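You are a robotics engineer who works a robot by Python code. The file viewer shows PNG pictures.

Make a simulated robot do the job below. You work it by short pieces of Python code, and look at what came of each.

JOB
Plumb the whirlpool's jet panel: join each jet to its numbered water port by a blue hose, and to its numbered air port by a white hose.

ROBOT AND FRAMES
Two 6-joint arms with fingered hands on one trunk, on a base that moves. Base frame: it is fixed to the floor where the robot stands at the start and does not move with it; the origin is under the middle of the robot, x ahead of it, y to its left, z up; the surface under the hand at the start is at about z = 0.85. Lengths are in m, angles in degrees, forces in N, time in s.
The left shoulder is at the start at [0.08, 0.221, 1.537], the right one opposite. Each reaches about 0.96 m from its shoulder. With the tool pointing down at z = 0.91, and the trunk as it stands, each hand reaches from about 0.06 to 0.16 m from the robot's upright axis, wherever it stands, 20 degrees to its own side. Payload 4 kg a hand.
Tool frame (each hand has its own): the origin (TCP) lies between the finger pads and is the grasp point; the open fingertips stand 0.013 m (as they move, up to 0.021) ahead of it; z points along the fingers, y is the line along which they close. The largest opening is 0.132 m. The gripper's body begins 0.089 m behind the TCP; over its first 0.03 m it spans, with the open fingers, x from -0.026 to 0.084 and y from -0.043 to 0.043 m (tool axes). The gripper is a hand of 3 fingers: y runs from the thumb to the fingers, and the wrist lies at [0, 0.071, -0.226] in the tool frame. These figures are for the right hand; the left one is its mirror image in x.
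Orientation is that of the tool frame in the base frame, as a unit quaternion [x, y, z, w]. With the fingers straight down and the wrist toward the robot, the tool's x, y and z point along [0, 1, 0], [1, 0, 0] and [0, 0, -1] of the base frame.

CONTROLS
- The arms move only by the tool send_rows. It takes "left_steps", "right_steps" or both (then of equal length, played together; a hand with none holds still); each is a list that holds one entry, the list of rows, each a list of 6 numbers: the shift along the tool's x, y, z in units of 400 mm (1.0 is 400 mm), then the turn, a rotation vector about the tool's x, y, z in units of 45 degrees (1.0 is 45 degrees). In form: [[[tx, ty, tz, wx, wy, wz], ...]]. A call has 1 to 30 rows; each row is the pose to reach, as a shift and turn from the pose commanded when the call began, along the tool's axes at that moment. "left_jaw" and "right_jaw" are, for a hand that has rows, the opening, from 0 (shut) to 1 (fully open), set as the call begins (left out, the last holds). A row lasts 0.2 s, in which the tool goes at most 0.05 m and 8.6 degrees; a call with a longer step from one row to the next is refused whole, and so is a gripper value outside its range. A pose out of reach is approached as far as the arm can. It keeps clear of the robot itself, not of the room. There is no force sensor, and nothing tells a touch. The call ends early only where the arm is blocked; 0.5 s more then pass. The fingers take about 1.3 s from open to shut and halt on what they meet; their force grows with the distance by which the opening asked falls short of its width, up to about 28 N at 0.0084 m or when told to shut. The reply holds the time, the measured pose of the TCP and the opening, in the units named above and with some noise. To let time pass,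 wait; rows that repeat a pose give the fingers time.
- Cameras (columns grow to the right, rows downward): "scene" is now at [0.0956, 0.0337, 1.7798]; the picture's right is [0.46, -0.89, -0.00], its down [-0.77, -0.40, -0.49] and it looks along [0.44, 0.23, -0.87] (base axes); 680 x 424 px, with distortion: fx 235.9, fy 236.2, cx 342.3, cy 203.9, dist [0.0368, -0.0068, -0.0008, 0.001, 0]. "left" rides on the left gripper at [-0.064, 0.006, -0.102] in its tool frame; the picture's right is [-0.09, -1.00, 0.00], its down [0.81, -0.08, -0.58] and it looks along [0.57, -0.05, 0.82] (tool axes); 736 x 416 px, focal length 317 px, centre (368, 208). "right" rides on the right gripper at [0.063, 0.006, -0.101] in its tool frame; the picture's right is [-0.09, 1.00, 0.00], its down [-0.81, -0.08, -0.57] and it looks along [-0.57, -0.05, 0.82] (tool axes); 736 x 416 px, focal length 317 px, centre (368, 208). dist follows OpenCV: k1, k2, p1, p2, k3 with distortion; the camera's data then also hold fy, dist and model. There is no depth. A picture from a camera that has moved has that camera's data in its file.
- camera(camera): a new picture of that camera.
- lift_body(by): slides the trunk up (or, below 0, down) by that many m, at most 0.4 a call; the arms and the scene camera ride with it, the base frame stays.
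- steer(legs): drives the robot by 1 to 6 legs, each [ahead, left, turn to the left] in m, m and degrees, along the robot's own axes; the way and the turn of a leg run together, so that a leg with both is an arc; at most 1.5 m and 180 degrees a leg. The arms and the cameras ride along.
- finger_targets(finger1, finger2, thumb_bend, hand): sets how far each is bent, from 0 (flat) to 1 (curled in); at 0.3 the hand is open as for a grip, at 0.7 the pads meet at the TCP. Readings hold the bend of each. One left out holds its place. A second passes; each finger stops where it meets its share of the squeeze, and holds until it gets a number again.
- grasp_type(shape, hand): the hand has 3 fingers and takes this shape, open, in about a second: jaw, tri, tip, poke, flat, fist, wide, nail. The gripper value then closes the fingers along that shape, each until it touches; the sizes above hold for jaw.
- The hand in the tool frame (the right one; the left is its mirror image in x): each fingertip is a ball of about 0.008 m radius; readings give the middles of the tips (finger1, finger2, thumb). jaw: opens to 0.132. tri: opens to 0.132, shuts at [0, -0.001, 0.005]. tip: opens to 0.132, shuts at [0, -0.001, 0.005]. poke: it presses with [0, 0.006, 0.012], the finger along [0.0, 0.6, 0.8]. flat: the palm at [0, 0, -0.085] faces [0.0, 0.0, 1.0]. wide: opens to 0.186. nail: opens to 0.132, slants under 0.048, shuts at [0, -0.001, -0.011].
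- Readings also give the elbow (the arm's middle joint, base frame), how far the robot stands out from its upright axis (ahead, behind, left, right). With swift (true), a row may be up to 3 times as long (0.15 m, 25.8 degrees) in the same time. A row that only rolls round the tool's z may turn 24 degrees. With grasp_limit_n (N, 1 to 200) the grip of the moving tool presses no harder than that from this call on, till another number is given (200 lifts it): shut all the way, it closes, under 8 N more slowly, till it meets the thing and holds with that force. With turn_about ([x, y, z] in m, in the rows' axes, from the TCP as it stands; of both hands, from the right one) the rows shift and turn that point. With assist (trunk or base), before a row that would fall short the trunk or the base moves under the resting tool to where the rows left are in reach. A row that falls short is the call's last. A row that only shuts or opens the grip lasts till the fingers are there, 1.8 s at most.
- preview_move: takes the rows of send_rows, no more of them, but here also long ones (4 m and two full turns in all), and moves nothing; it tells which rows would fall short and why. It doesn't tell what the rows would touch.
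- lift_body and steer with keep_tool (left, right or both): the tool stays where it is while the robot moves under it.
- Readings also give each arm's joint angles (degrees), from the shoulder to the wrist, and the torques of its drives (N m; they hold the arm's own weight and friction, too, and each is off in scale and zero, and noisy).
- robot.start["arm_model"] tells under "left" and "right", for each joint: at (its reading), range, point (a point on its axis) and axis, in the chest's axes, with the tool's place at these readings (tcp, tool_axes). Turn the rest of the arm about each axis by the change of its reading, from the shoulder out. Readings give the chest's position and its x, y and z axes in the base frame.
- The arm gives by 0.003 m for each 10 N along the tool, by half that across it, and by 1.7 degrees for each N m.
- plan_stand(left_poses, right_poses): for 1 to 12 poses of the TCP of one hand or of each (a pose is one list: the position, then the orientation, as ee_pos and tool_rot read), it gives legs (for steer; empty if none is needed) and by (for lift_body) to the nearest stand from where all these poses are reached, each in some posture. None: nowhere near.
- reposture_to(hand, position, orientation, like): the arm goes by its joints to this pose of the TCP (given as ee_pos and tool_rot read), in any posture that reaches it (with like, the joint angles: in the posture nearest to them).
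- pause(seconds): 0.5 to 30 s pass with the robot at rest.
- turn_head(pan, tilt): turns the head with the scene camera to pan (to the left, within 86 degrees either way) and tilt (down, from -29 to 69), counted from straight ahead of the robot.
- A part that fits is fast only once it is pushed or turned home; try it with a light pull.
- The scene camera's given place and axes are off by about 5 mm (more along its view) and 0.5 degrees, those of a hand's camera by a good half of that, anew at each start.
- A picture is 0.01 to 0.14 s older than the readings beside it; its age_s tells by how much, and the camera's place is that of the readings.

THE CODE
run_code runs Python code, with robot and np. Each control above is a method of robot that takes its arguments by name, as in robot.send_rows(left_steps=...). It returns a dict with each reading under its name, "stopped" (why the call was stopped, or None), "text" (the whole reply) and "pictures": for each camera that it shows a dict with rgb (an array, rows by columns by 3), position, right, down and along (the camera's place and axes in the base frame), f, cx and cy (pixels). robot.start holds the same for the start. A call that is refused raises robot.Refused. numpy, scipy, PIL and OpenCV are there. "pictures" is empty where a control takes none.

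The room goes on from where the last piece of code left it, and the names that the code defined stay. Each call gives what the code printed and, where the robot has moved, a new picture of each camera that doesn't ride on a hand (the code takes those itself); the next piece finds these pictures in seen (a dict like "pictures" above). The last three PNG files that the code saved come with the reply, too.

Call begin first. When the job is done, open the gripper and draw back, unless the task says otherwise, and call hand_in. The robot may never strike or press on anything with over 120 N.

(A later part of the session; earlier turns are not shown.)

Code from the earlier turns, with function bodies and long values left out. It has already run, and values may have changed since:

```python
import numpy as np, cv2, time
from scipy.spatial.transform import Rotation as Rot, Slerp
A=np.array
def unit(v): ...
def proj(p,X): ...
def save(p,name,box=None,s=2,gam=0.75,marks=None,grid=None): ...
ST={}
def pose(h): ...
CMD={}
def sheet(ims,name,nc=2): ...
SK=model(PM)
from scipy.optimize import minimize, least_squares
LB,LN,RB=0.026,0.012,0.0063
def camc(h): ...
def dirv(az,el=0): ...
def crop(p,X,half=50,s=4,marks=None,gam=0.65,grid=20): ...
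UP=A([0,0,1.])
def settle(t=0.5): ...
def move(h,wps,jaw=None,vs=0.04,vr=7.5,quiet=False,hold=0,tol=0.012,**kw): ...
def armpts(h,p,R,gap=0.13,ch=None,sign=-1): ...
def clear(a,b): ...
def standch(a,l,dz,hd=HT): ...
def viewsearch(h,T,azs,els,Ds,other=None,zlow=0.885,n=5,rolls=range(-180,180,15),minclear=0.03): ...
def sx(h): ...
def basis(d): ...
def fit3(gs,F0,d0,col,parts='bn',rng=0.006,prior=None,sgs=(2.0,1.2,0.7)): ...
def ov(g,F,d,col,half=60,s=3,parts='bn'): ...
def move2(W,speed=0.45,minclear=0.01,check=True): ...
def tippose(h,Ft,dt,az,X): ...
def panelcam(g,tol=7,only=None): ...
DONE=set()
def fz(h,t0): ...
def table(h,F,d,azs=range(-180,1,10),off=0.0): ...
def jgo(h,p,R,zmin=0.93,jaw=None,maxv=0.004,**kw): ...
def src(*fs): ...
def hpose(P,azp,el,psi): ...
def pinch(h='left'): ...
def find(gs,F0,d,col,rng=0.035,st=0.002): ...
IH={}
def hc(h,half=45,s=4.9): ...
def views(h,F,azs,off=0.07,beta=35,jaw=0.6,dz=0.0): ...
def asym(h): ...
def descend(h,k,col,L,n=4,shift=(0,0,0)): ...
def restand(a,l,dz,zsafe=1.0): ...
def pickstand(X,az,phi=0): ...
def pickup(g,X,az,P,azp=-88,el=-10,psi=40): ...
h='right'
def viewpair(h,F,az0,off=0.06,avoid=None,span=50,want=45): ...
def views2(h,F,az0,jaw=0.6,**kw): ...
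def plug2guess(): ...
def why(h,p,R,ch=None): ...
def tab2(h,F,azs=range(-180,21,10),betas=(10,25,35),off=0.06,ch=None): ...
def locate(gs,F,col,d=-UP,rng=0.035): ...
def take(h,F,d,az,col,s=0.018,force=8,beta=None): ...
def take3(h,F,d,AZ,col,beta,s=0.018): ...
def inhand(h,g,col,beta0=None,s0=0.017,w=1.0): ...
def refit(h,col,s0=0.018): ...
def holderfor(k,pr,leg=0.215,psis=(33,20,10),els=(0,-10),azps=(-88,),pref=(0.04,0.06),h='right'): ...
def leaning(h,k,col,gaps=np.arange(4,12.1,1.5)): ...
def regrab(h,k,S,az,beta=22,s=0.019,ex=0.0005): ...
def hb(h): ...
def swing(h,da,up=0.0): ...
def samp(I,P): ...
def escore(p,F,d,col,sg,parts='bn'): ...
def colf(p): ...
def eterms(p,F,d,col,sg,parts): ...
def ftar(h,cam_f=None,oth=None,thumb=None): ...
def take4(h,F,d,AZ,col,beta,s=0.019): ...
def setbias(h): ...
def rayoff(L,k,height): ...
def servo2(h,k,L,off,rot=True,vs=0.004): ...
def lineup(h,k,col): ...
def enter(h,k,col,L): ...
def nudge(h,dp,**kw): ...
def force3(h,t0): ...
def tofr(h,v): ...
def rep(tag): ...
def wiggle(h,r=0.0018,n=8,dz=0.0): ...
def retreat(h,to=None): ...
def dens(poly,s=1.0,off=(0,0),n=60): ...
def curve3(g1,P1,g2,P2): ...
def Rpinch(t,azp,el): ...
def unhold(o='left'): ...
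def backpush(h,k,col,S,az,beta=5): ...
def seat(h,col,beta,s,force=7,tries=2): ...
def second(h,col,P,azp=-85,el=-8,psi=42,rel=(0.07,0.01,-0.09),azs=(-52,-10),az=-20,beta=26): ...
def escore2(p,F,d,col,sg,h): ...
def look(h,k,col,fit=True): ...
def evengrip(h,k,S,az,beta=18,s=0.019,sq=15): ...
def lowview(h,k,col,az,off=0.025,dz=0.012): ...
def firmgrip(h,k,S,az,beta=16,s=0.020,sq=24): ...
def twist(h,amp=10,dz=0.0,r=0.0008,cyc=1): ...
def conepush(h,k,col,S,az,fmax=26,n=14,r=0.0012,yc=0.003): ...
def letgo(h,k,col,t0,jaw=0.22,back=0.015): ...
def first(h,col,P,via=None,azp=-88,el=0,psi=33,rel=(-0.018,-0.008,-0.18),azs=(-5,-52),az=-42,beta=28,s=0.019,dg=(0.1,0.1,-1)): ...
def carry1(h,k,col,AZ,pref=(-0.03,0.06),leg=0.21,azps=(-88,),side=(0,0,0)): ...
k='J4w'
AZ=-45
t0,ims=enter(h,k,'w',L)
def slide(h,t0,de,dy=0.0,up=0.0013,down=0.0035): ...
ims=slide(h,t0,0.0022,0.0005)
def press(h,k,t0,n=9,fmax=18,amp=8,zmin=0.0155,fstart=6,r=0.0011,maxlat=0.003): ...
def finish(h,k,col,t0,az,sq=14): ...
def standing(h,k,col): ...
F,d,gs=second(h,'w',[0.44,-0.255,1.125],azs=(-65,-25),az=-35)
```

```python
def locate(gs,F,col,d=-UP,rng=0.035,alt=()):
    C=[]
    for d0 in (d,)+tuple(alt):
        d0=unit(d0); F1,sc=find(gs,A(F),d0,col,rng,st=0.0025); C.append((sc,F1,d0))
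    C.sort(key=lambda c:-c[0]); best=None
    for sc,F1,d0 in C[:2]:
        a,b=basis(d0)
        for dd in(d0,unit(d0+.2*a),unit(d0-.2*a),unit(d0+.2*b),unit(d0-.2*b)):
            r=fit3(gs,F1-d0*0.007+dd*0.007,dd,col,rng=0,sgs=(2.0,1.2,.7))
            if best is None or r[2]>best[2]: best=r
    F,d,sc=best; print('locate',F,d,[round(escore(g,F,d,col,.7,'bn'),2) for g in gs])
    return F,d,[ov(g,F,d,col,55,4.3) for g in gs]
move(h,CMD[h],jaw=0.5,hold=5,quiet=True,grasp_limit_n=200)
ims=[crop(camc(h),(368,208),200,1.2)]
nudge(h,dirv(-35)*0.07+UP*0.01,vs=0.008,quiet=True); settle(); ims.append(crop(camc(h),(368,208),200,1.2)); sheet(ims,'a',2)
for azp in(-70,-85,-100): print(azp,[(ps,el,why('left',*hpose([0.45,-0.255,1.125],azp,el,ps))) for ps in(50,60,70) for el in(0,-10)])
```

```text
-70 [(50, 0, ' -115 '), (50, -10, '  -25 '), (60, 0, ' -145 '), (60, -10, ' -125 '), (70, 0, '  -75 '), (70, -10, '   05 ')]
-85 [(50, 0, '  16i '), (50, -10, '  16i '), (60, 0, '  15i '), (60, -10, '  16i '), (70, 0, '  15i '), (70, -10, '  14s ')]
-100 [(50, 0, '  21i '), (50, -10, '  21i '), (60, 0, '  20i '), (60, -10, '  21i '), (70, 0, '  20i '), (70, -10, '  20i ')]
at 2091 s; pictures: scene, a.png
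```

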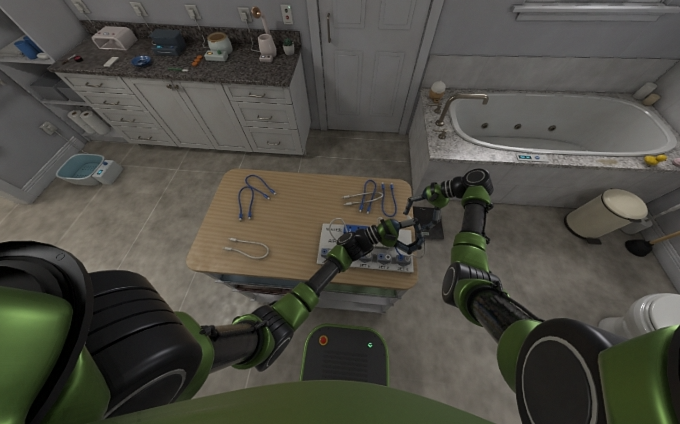

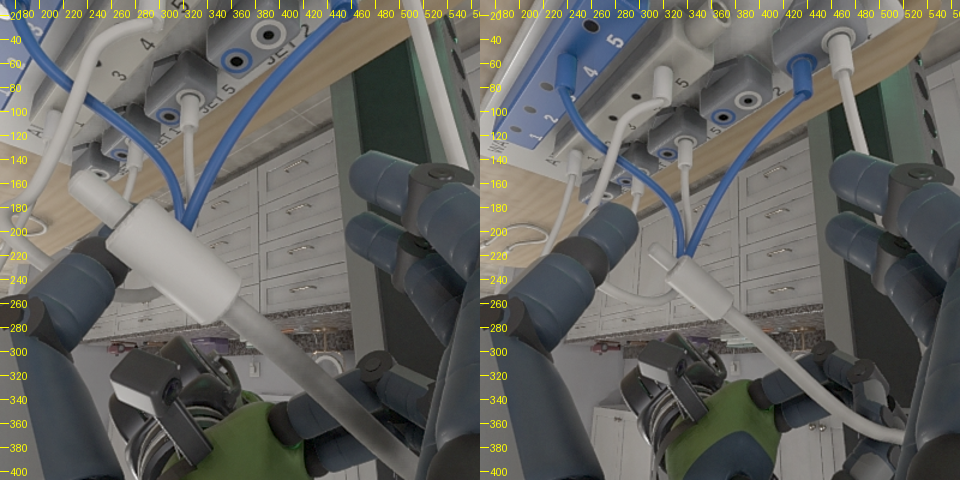

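```python
nudge(h,dirv(-50)*0.04,vs=0.015,quiet=True)
move2({'left':hpose([0.465,-0.275,1.085],-100,0,58)},speed=0.3); settle(1.0)
Fg=pinch()+A([0.06,0.0,-0.118])
gs=views(h,Fg,[-25,-68],off=0.07,beta=28)
F,d,ims=locate(gs,Fg,'w',d=(0.4,0.1,-0.9),alt=[(0.55,0.25,-0.8),(0.2,0.1,-1)],rng=0.035); print(F-pinch()); sheet(ims,'a',2); save(gs[1],'b',s=1.2)
for b in(25,33,40):
    BETA=b; print('beta',b); table(h,F,d,range(-80,21,10))
BETA=31
```

```text
view az -25 beta 28 margin 16
view az -68 beta 28 margin 24
locate [ 0.554  -0.2655  0.9814] [ 0.655   0.0796 -0.7515] [np.float64(0.64), np.float64(0.41)]
[ 0.089   0.0095 -0.1036]
beta 25
az      -80  -70  -60  -50  -40  -30  -20  -10    0   10   20
marg     13   14   16   17   19   21   23   24   26   22   18
clear     4    5    4    1   -1   -4   -6  -11  -20  -29  -29
marg     15   17   19   21   23   25   27   29   25   20   16
clear    40   39   38   37   34   30   26   15    2   -6  -11
beta 33
az      -80  -70  -60  -50  -40  -30  -20  -10    0   10   20
marg     16   18   20   22   24   25   27   26   21   17   13
clear    18   19   18   15   12    9    7   -2  -13  -22  -26
marg     19   21   24   26   28   30   29   24   19   15   11
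clear    54   53   52   52   48   45   39   27   16    7    3
beta 40
az      -80  -70  -60  -50  -40  -30  -20  -10    0   10   20
marg     20   22   24   26   28   30   26   21   17   12    9
clear    31   31   31   28   25   22   18    7   -2  -10  -13
marg     23   26   28   30   32   29   24   19   15   11    8
clear    66   65   65   64   60   57   50   39   28   19   13
at 2102 s; pictures: scene, a.png, b.png
```

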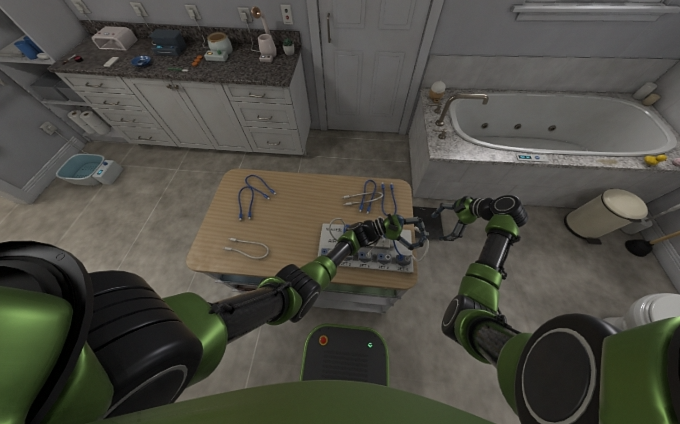

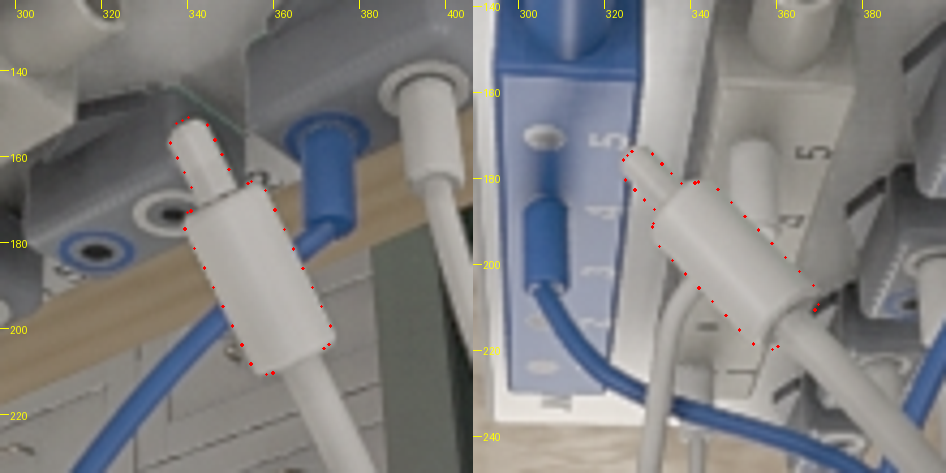

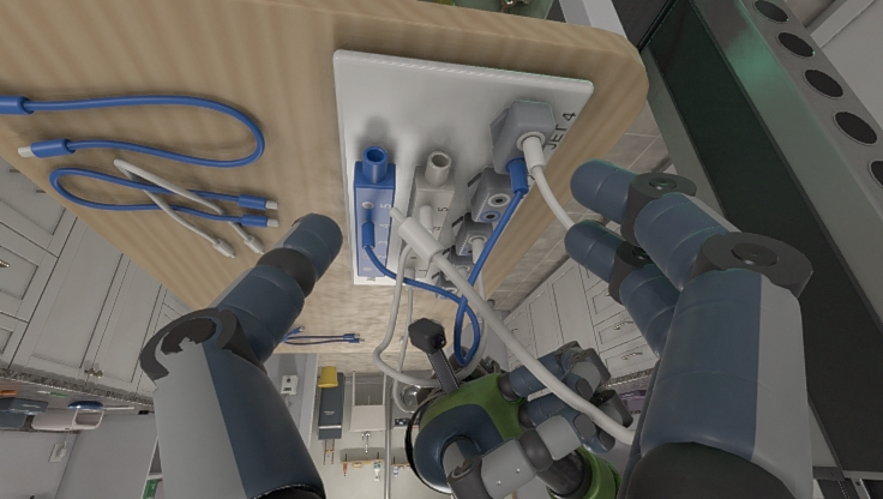

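```python
ims=take4(h,F,d,-60,'w',36)
sheet([i.resize((440,440)) for i in ims],'a',3)
save(camc('right'),'r') if False else None
```

```text
take: shift [-1.5  0.1  0.1] depth diff 2.0 sc 0.59
seat: s 19.5 y -1.6 beta 34 sc 0.54
[[0.0116, 0.0097, 0.006], [-0.0113, 0.0063, 0.0056], [-0.0002, -0.0123, 0.0037]] asym 3.4
inhand Ft [ 7.8 -0.5 21.6] beta 24.3 s 18.8 sc 0.46
at 2116 s; pictures: scene, a.png
```

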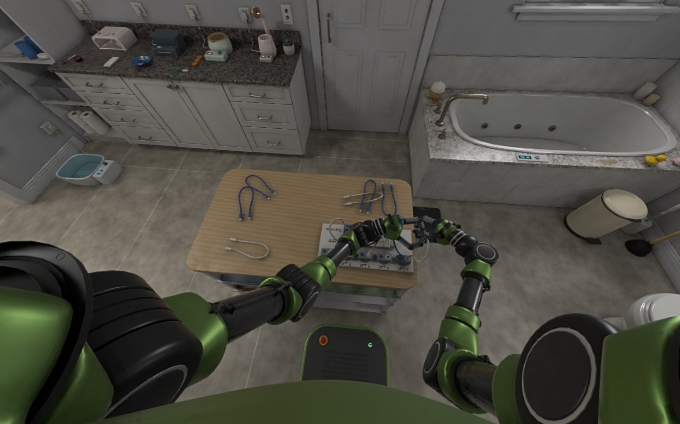

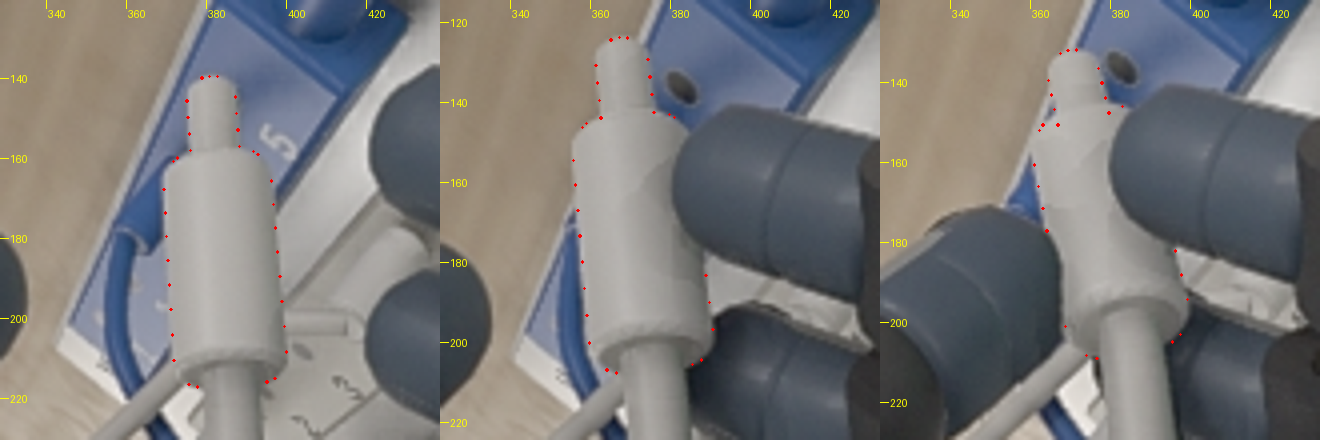

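```python
im=unhold(); i2=refit(h,'w'); print('asym',asym(h))
g=camc('left'); save(g,'l')
sheet([im.resize((440,440)),i2.resize((440,440))],'a',3)
print(CMD['left'][0],CMD['right'][0])
```

```text
inhand Ft [ 7.7 -1.  21.7] beta 23.0 s 18.7 sc 0.48
asym 0.0035000000000000005
[ 0.4877 -0.1445  1.1148] [ 0.5399 -0.2689  1.0004]
at 2124 s; pictures: scene, l.png, a.png
```

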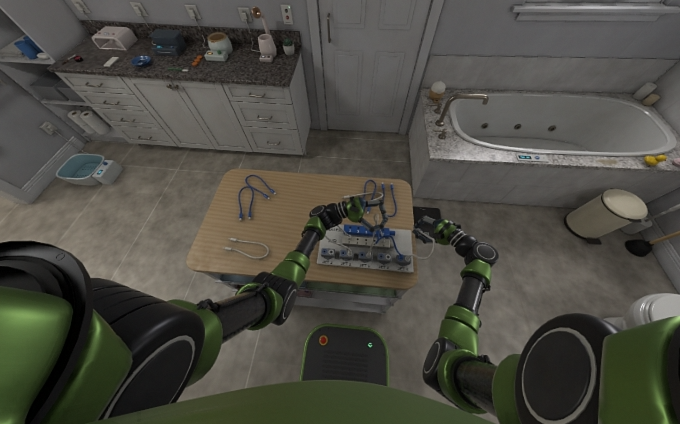

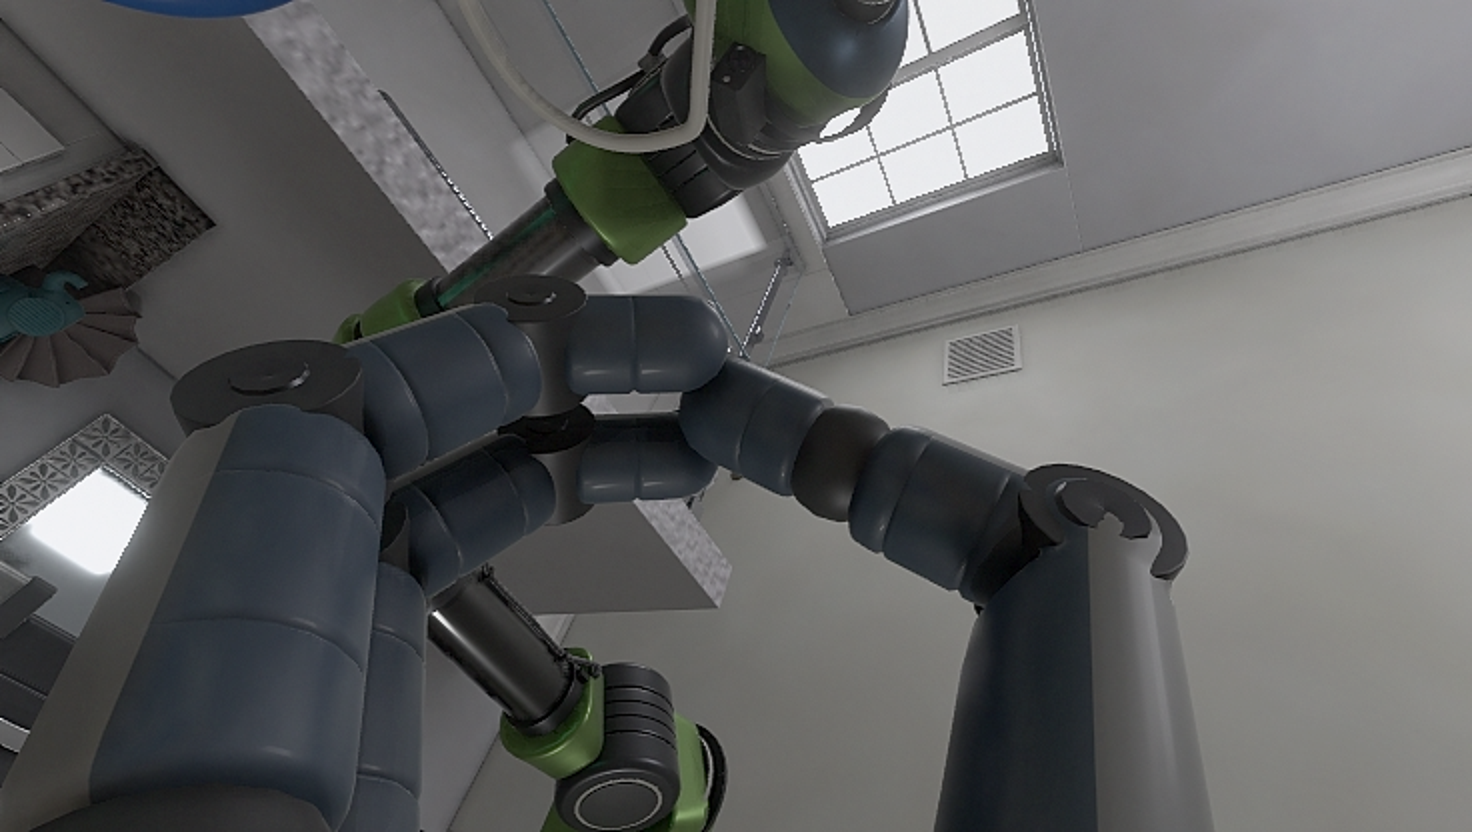

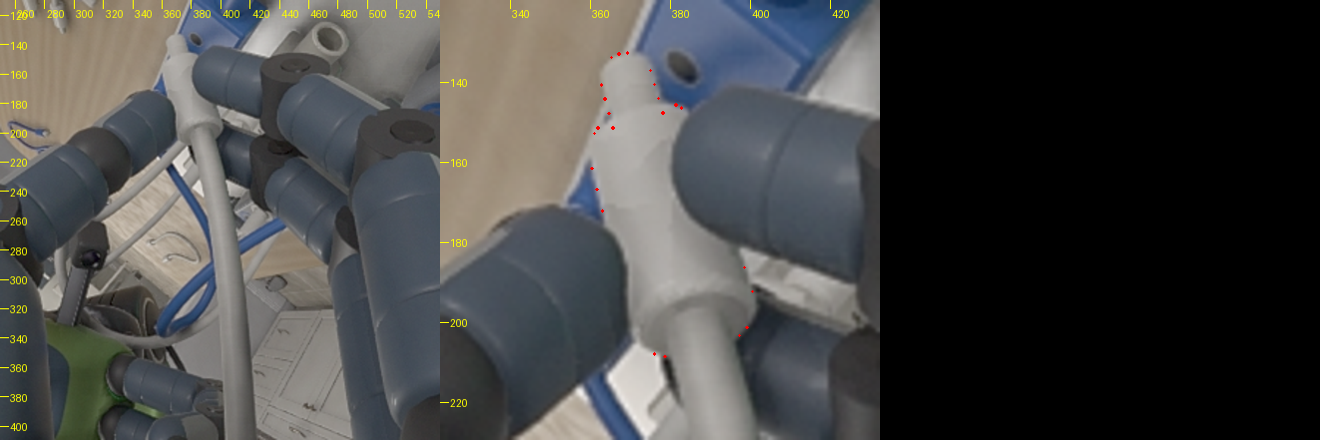

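```python
move2({'left':[(CMD['left'][0]+A([0,0.06,0.08]),CMD['left'][1]),(CMD['left'][0]+A([0,0.2,0.1]),CMD['left'][1])]},speed=0.7)
move('left',CMD['left'],jaw=0.8,hold=3,quiet=True,grasp_limit_n=200)
T=A([0.49,-0.16,0.96])
cand=viewsearch('left',T,[-110,-100,-120,-130],[30,25,40],[0.36,0.4],zlow=1.0,minclear=0.08)
```

```text
[(-110, 30, 0.4, -150, 40, np.float64(0.29)), (-110, 30, 0.36, -150, 38, np.float64(0.251)), (-110, 30, 0.4, -135, 36, np.float64(0.288)), (-110, 30, 0.36, -135, 38, np.float64(0.249)), (-110, 30, 0.4, -165, 30, np.float64(0.293))]
at 2129 s; pictures: scene
```

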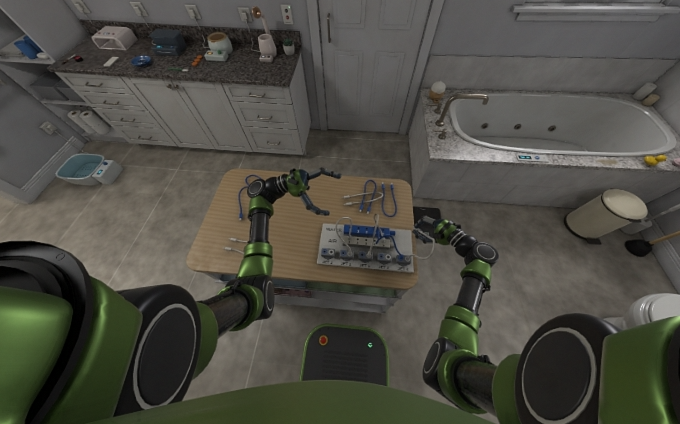

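```python
cand=viewsearch('left',T,[-80,-90,-70],[28,35],[0.36,0.4],zlow=1.0,minclear=0.08)
c=cand[0]; jgo('left',c[7],c[8],zmin=1.0); settle(); gl=camc('left'); save(gl,'l')
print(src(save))
```

```text
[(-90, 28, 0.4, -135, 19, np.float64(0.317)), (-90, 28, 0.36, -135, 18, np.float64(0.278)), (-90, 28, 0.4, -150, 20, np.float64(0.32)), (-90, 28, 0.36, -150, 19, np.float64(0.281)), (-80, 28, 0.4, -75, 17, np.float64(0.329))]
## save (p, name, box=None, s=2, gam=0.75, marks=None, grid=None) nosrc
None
at 2132 s; pictures: scene, l.png
```

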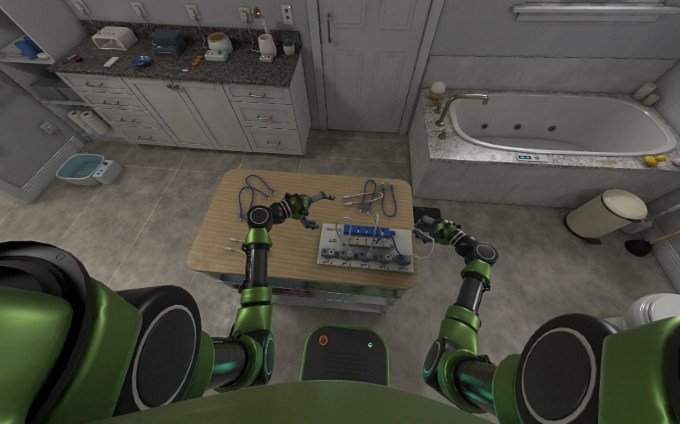

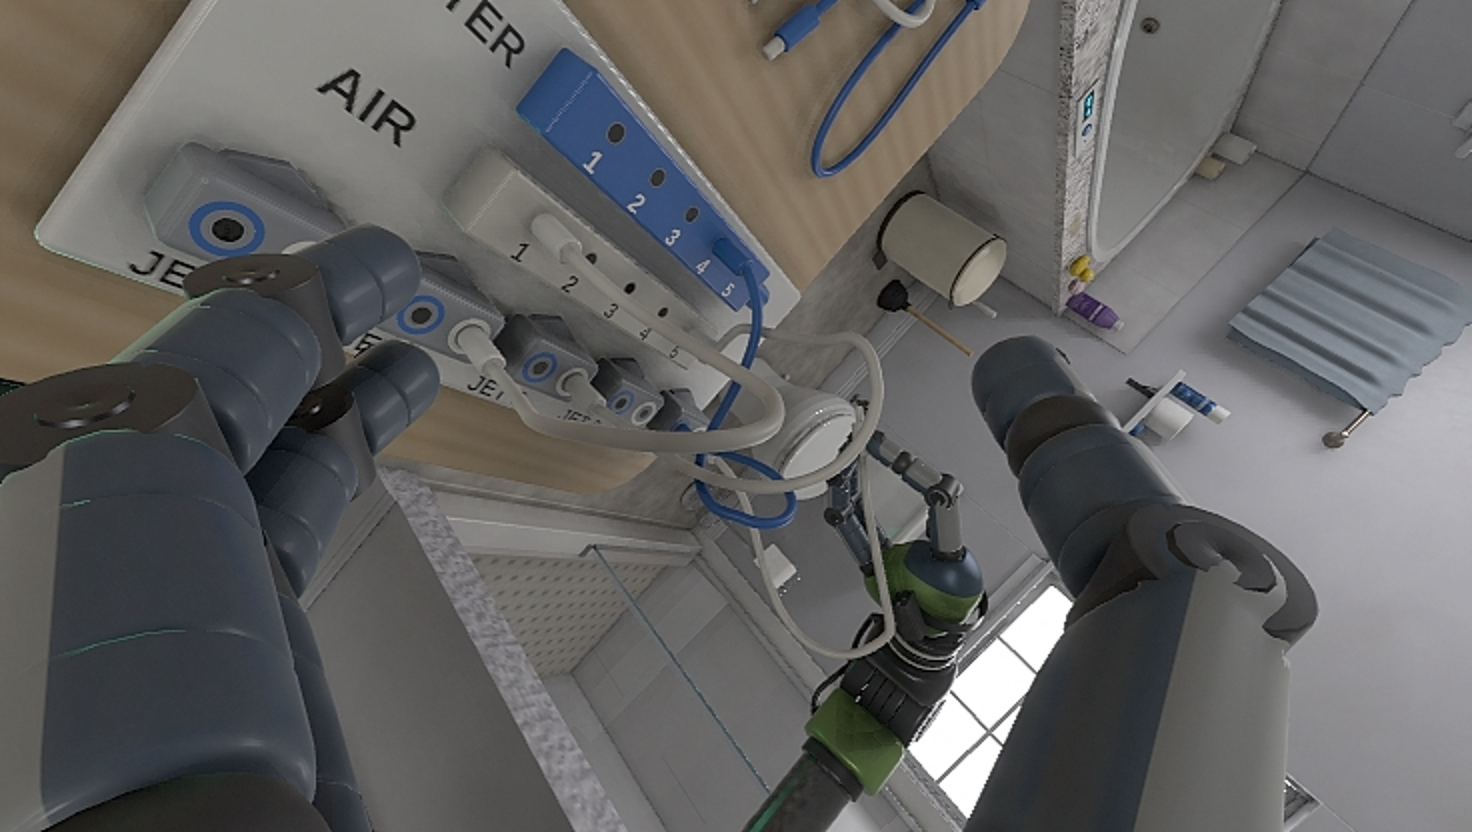

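```python
import cv2
from PIL import Image, ImageDraw
def upright(g,T,fov=50,n=800,gam=0.75,marks=None,asp=1.0):
    c=A(g['position']); z=unit(A(T)-c); x=unit(np.cross(z,UP)); y=np.cross(z,x); f=n/2/np.tan(np.radians(fov/2)); m=int(n*asp)
    u,v=np.meshgrid(np.arange(m)-m/2,np.arange(n)-n/2); X=c+(u[...,None]*x+v[...,None]*y)/f+z
    uv=proj(g,X.reshape(-1,3)).reshape(n,m,2).astype(np.float32)
    im=cv2.remap(np.ascontiguousarray(g['rgb']),uv[...,0],uv[...,1],cv2.INTER_CUBIC); im=(255*(im/255.)**gam).astype(np.uint8); im=Image.fromarray(im)
    if marks is not None:
        dr=ImageDraw.Draw(im)
        for M in marks:
            w=A(M)-c; a,b=m/2+f*(w@x)/(w@z),n/2+f*(w@y)/(w@z); dr.ellipse([a-2,b-2,a+2,b+2],fill='red')
    return im
upright(gl,[0.49,-0.16,0.99],55,800,asp=1.3).save('u.png')
print(SK['J4w'],SK['J4b'],SK['A5'],SK['W4'])
Ft,dt=IH[h]; p0,R0=CMD[h]; print('tip now',p0+R0.apply(Ft+dt*LN),R0.apply(dt))
for X,az in [((0.565,-0.25,1.0),-45),((0.565,-0.19,1.02),-20),((0.56,-0.13,1.03),0),((0.53,-0.10,1.02),10),((0.51,-0.10,0.97),15),(SK['A4']+UP*0.02,15),(SK['A4']+UP*0.02,25),(SK['A4']+UP*0.02,35),(SK['A4']+UP*0.02,45)]:
    pr=tippose(h,Ft,dt,az,A(X)); print(X,az,why(h,*pr))
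```

```text
[ 0.4543 -0.2592  0.8976] [ 0.4507 -0.2313  0.8976] [ 0.507  -0.1537  0.8965] [ 0.5562 -0.1107  0.8966]
tip now [ 0.5608 -0.2567  0.9751] [ 0.6606  0.3424 -0.6681]
(0.565, -0.25, 1.0) -45   246 
(0.565, -0.19, 1.02) -20   156 
(0.56, -0.13, 1.03) 0    96 
(0.53, -0.1, 1.02) 10    66 
(0.51, -0.1, 0.97) 15   106 
[ 0.5024 -0.1178  0.9165] 15   176 
[ 0.5024 -0.1178  0.9165] 25   136 
[ 0.5024 -0.1178  0.9165] 35   106 
[ 0.5024 -0.1178  0.9165] 45    76
at 2132 s; pictures: u.png
```

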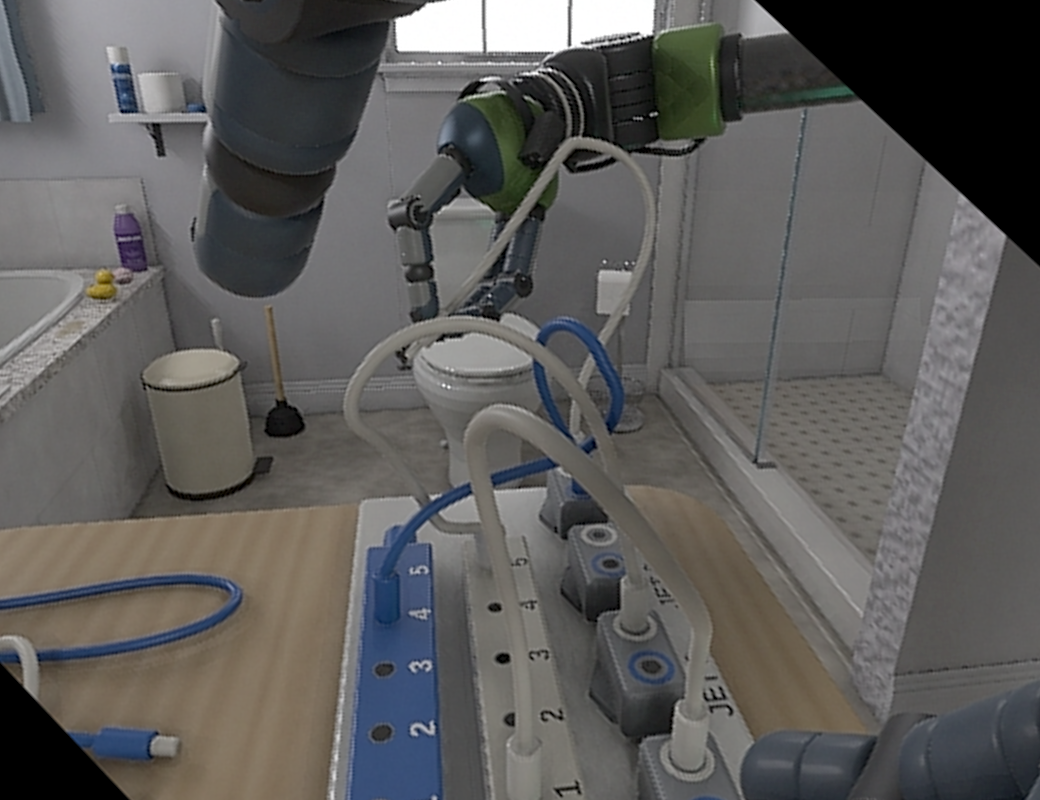

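```python
def tippose2(h,az,X,d=(0,0,-1)):
    Ft,dt=IH[h]; p,R=tippose(h,Ft,dt,az,A(X)); d=unit(d); ax=np.cross(-UP,d); n=np.linalg.norm(ax)
    if n>1e-6: R=Rot.from_rotvec(ax/n*np.arcsin(min(n,1)))*R
    return A(X)-R.apply(Ft+dt*LN),R
WP=[(-60,(0.56,-0.255,1.02),(0.5,0.35,-0.79)),(-55,(0.55,-0.21,1.075),(0.4,0.4,-0.85)),(-45,(0.53,-0.125,1.08),(0.25,0.45,-0.9)),(-25,(0.515,-0.08,1.04),(0.1,0.3,-1)),(-5,(0.505,-0.08,0.98),(0,0.1,-1)),(10,(0.50,-0.085,0.93),(0,0,-1))]
Ol=armpts('left',*CMD['left'],0.11)
for w in WP:
    pr=tippose2(h,*w); back=A(w[1])-unit(w[2])*0.038
    print(w,why(h,*pr),'leg %.3f'%np.linalg.norm(back-SK['J4w']-UP*0.026),'clear %.3f'%clear(Ol,armpts(h,*pr,0.02)),np.degrees((pr[1]*CMD[h][1].inv()).magnitude()).round(0))
```

```text
(-60, (0.56, -0.255, 1.02), (0.5, 0.35, -0.79))   26e  leg 0.154 clear 0.310 12.0
(-55, (0.55, -0.21, 1.075), (0.4, 0.4, -0.85))   29e  leg 0.203 clear 0.259 19.0
(-45, (0.53, -0.125, 1.08), (0.25, 0.45, -0.9))   297  leg 0.233 clear 0.172 30.0
(-25, (0.515, -0.08, 1.04), (0.1, 0.3, -1))   246  leg 0.234 clear 0.102 50.0
(-5, (0.505, -0.08, 0.98), (0, 0.1, -1))   186  leg 0.205 clear 0.087 72.0
(10, (0.5, -0.085, 0.93), (0, 0, -1))   196  leg 0.185 clear 0.067 87.0
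at 2132 s; pictures: none, as the robot has not moved
```

```python
U=[]
move2({h:[tippose2(h,*w) for w in WP[:2]]},speed=0.4); settle(0.5); U.append(upright(camc('left'),[0.5,-0.16,1.03],50,600))
move2({h:[tippose2(h,*w) for w in WP[2:3]]},speed=0.35); settle(0.5); U.append(upright(camc('left'),[0.5,-0.16,1.03],50,600))
U.append(refit(h,'w').resize((600,600))); print(asym(h))
sheet(U,'a',3); save(camc(h),'r')
```

```text
inhand Ft [ 7.2 -2.5 21.6] beta 21.9 s 18.3 sc 0.39
0.0027999999999999995
at 2139 s; pictures: scene, a.png, r.png
```

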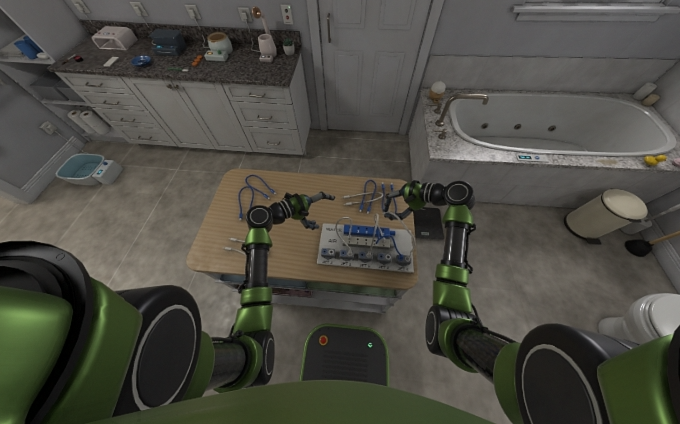

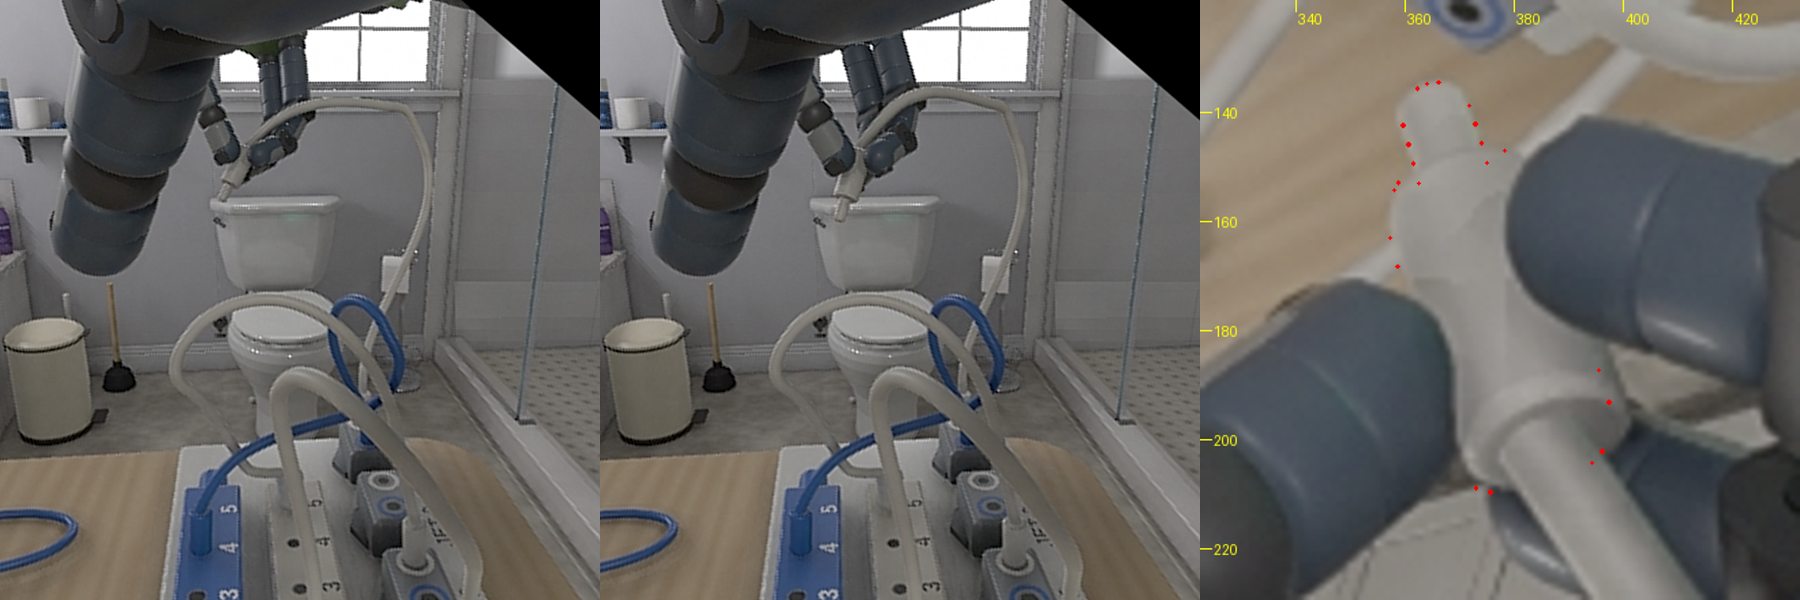

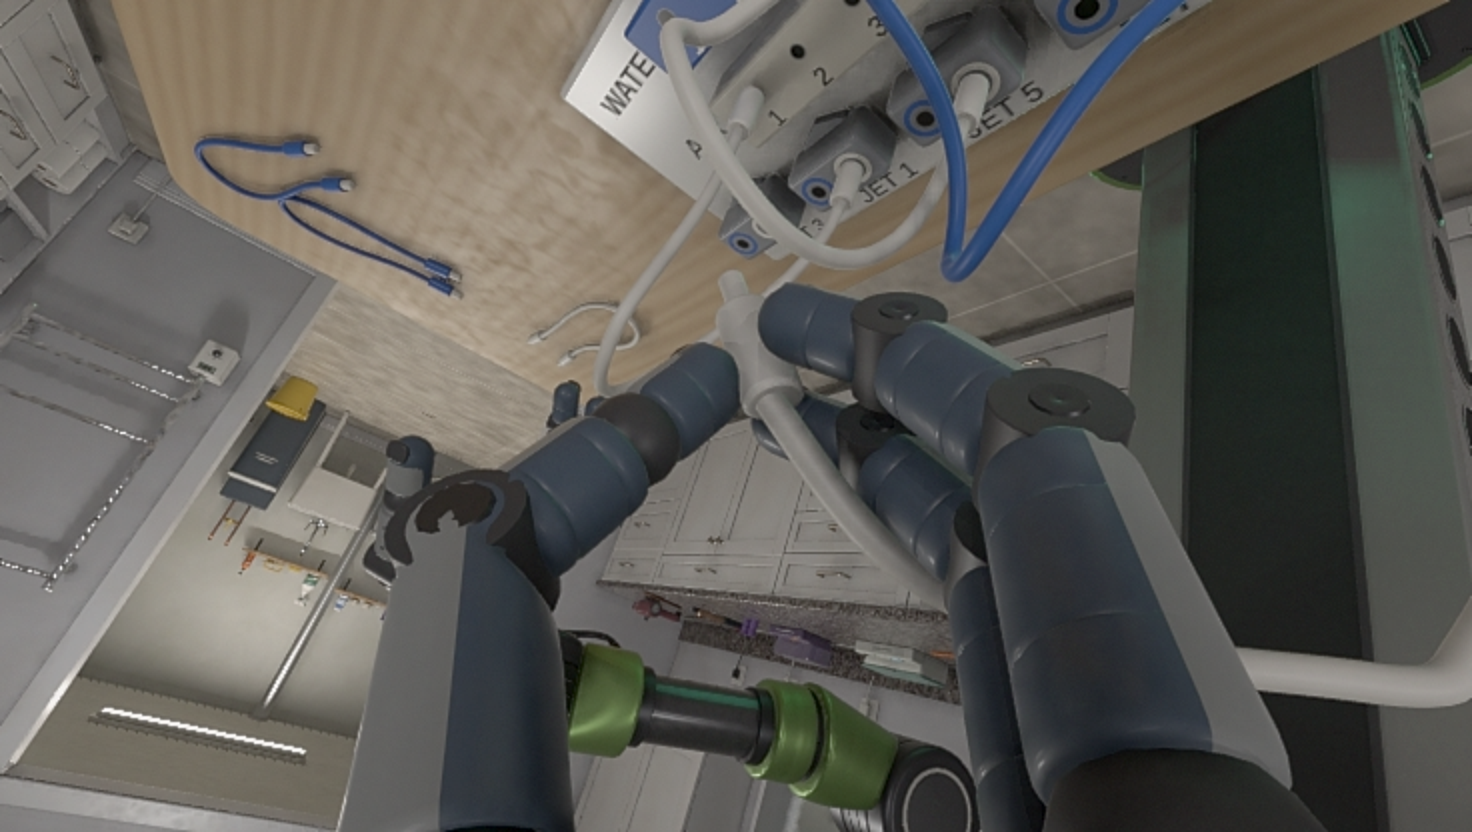

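```python
U=[]
move2({h:[tippose2(h,*w) for w in WP[3:4]]},speed=0.35); settle(0.5); U.append(upright(camc('left'),[0.5,-0.13,0.99],50,600))
move2({h:[tippose2(h,*w) for w in WP[4:5]]},speed=0.35); settle(0.5); U.append(upright(camc('left'),[0.5,-0.13,0.99],50,600))
U.append(refit(h,'w').resize((600,600))); print(asym(h))
sheet(U,'a',3); save(camc(h),'r')
```

```text
inhand Ft [ 6.7  0.1 22.4] beta 19.3 s 19.1 sc 0.35
0.0027999999999999995
at 2145 s; pictures: scene, a.png, r.png
```

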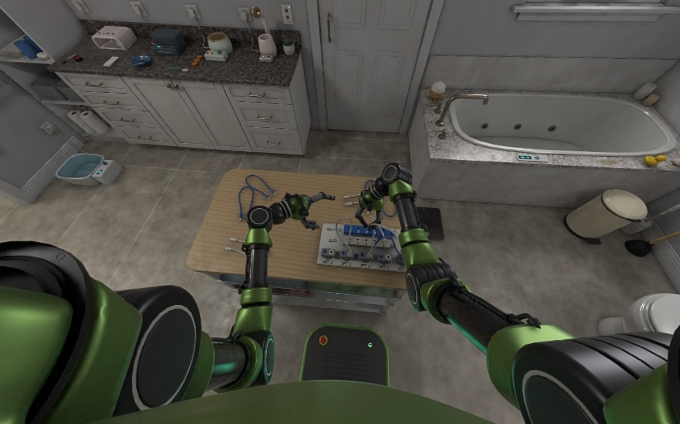

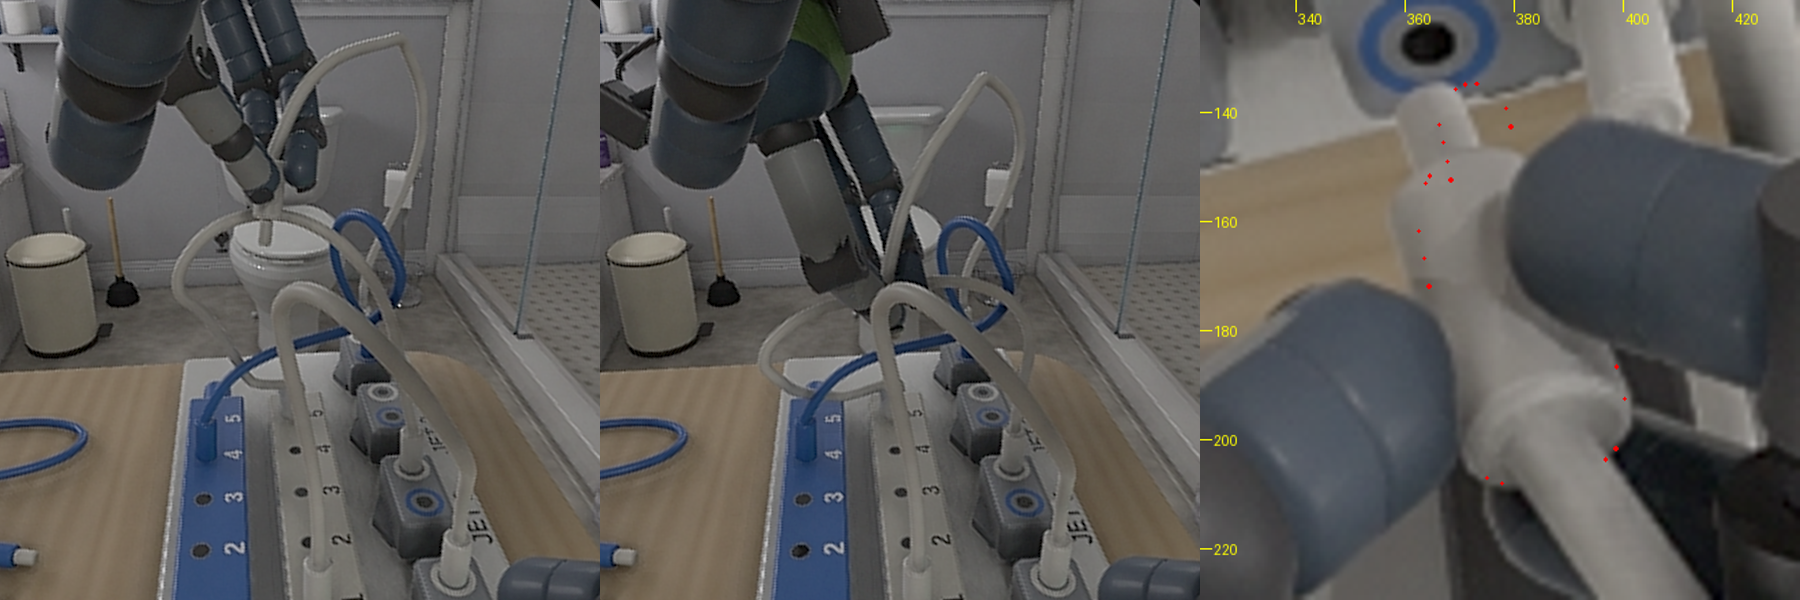

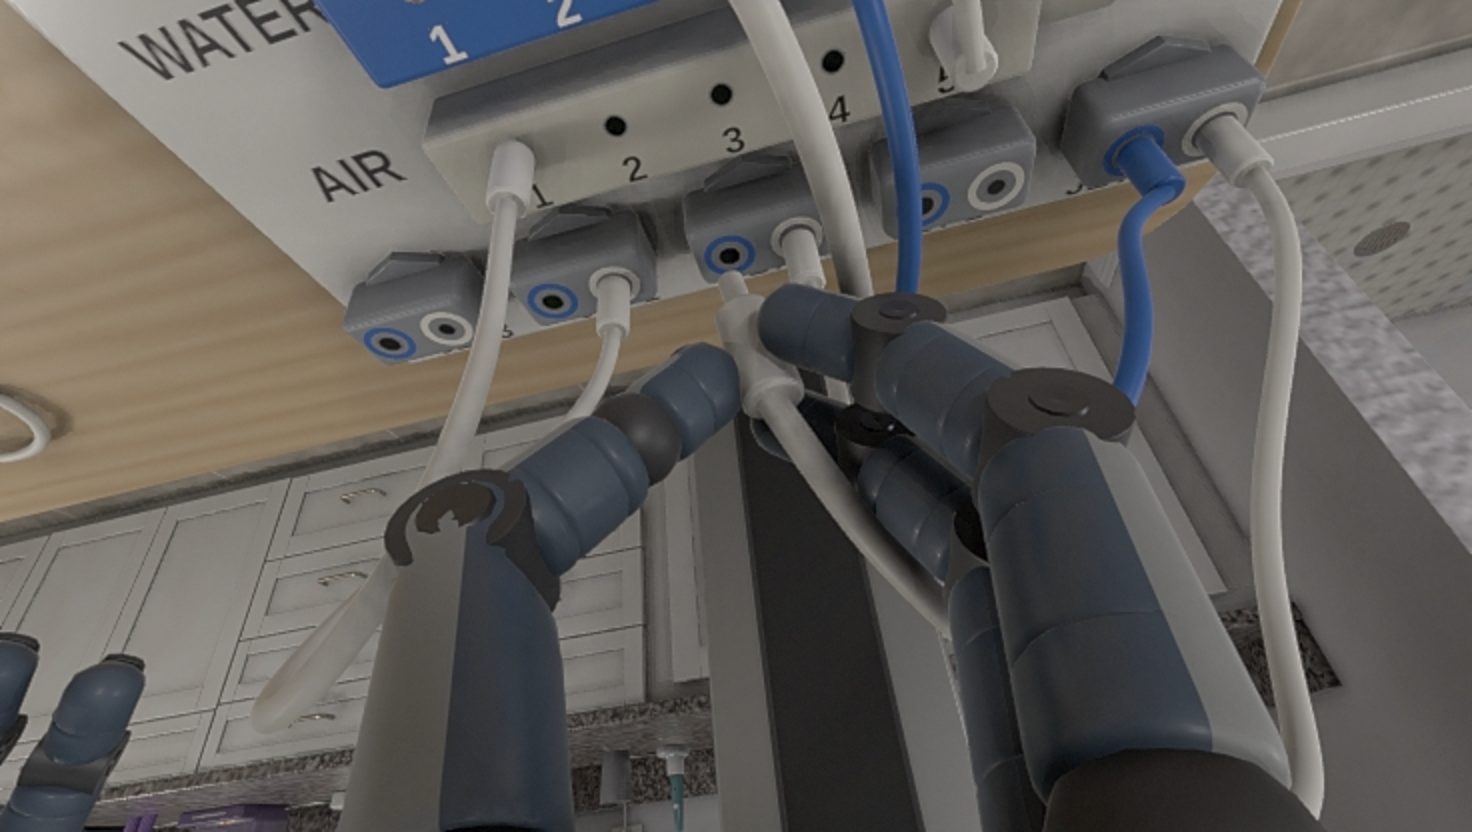

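```python
IH[h]=(A([7.2,-2.5,21.6])/1000,IH[h][1])
Ft,dt=IH[h]; p0,R0=CMD[h]
U=[]
# keep the same in-hand estimate as before for the moves
dt0=unit(A([np.sin(np.radians(21.9)),-0.17,np.cos(np.radians(21.9))])); IH[h]=(A([7.2,-2.5,21.6])/1000,dt0)
move2({h:[(p0+UP*0.04,R0),tippose2(h,0,(0.505,-0.06,1.02),(0,-0.05,-1))]},speed=0.35); settle(0.5); U.append(upright(camc('left'),[0.5,-0.13,0.99],50,600))
move2({h:[tippose2(h,5,(0.505,-0.055,0.97),(0,-0.2,-1))]},speed=0.3); settle(0.5); U.append(upright(camc('left'),[0.5,-0.13,0.99],50,600))
U.append(refit(h,'w').resize((600,600))); print(asym(h),IH[h])
sheet(U,'a',3); save(camc(h),'r')
```

```text
inhand Ft [ 6.7 -2.1 21.8] beta 20.2 s 18.2 sc 0.41
0.0027999999999999995 (array([ 0.0067, -0.0021,  0.0218]), array([ 0.3365, -0.2164,  0.9165]))
at 2151 s; pictures: scene, a.png, r.png
```

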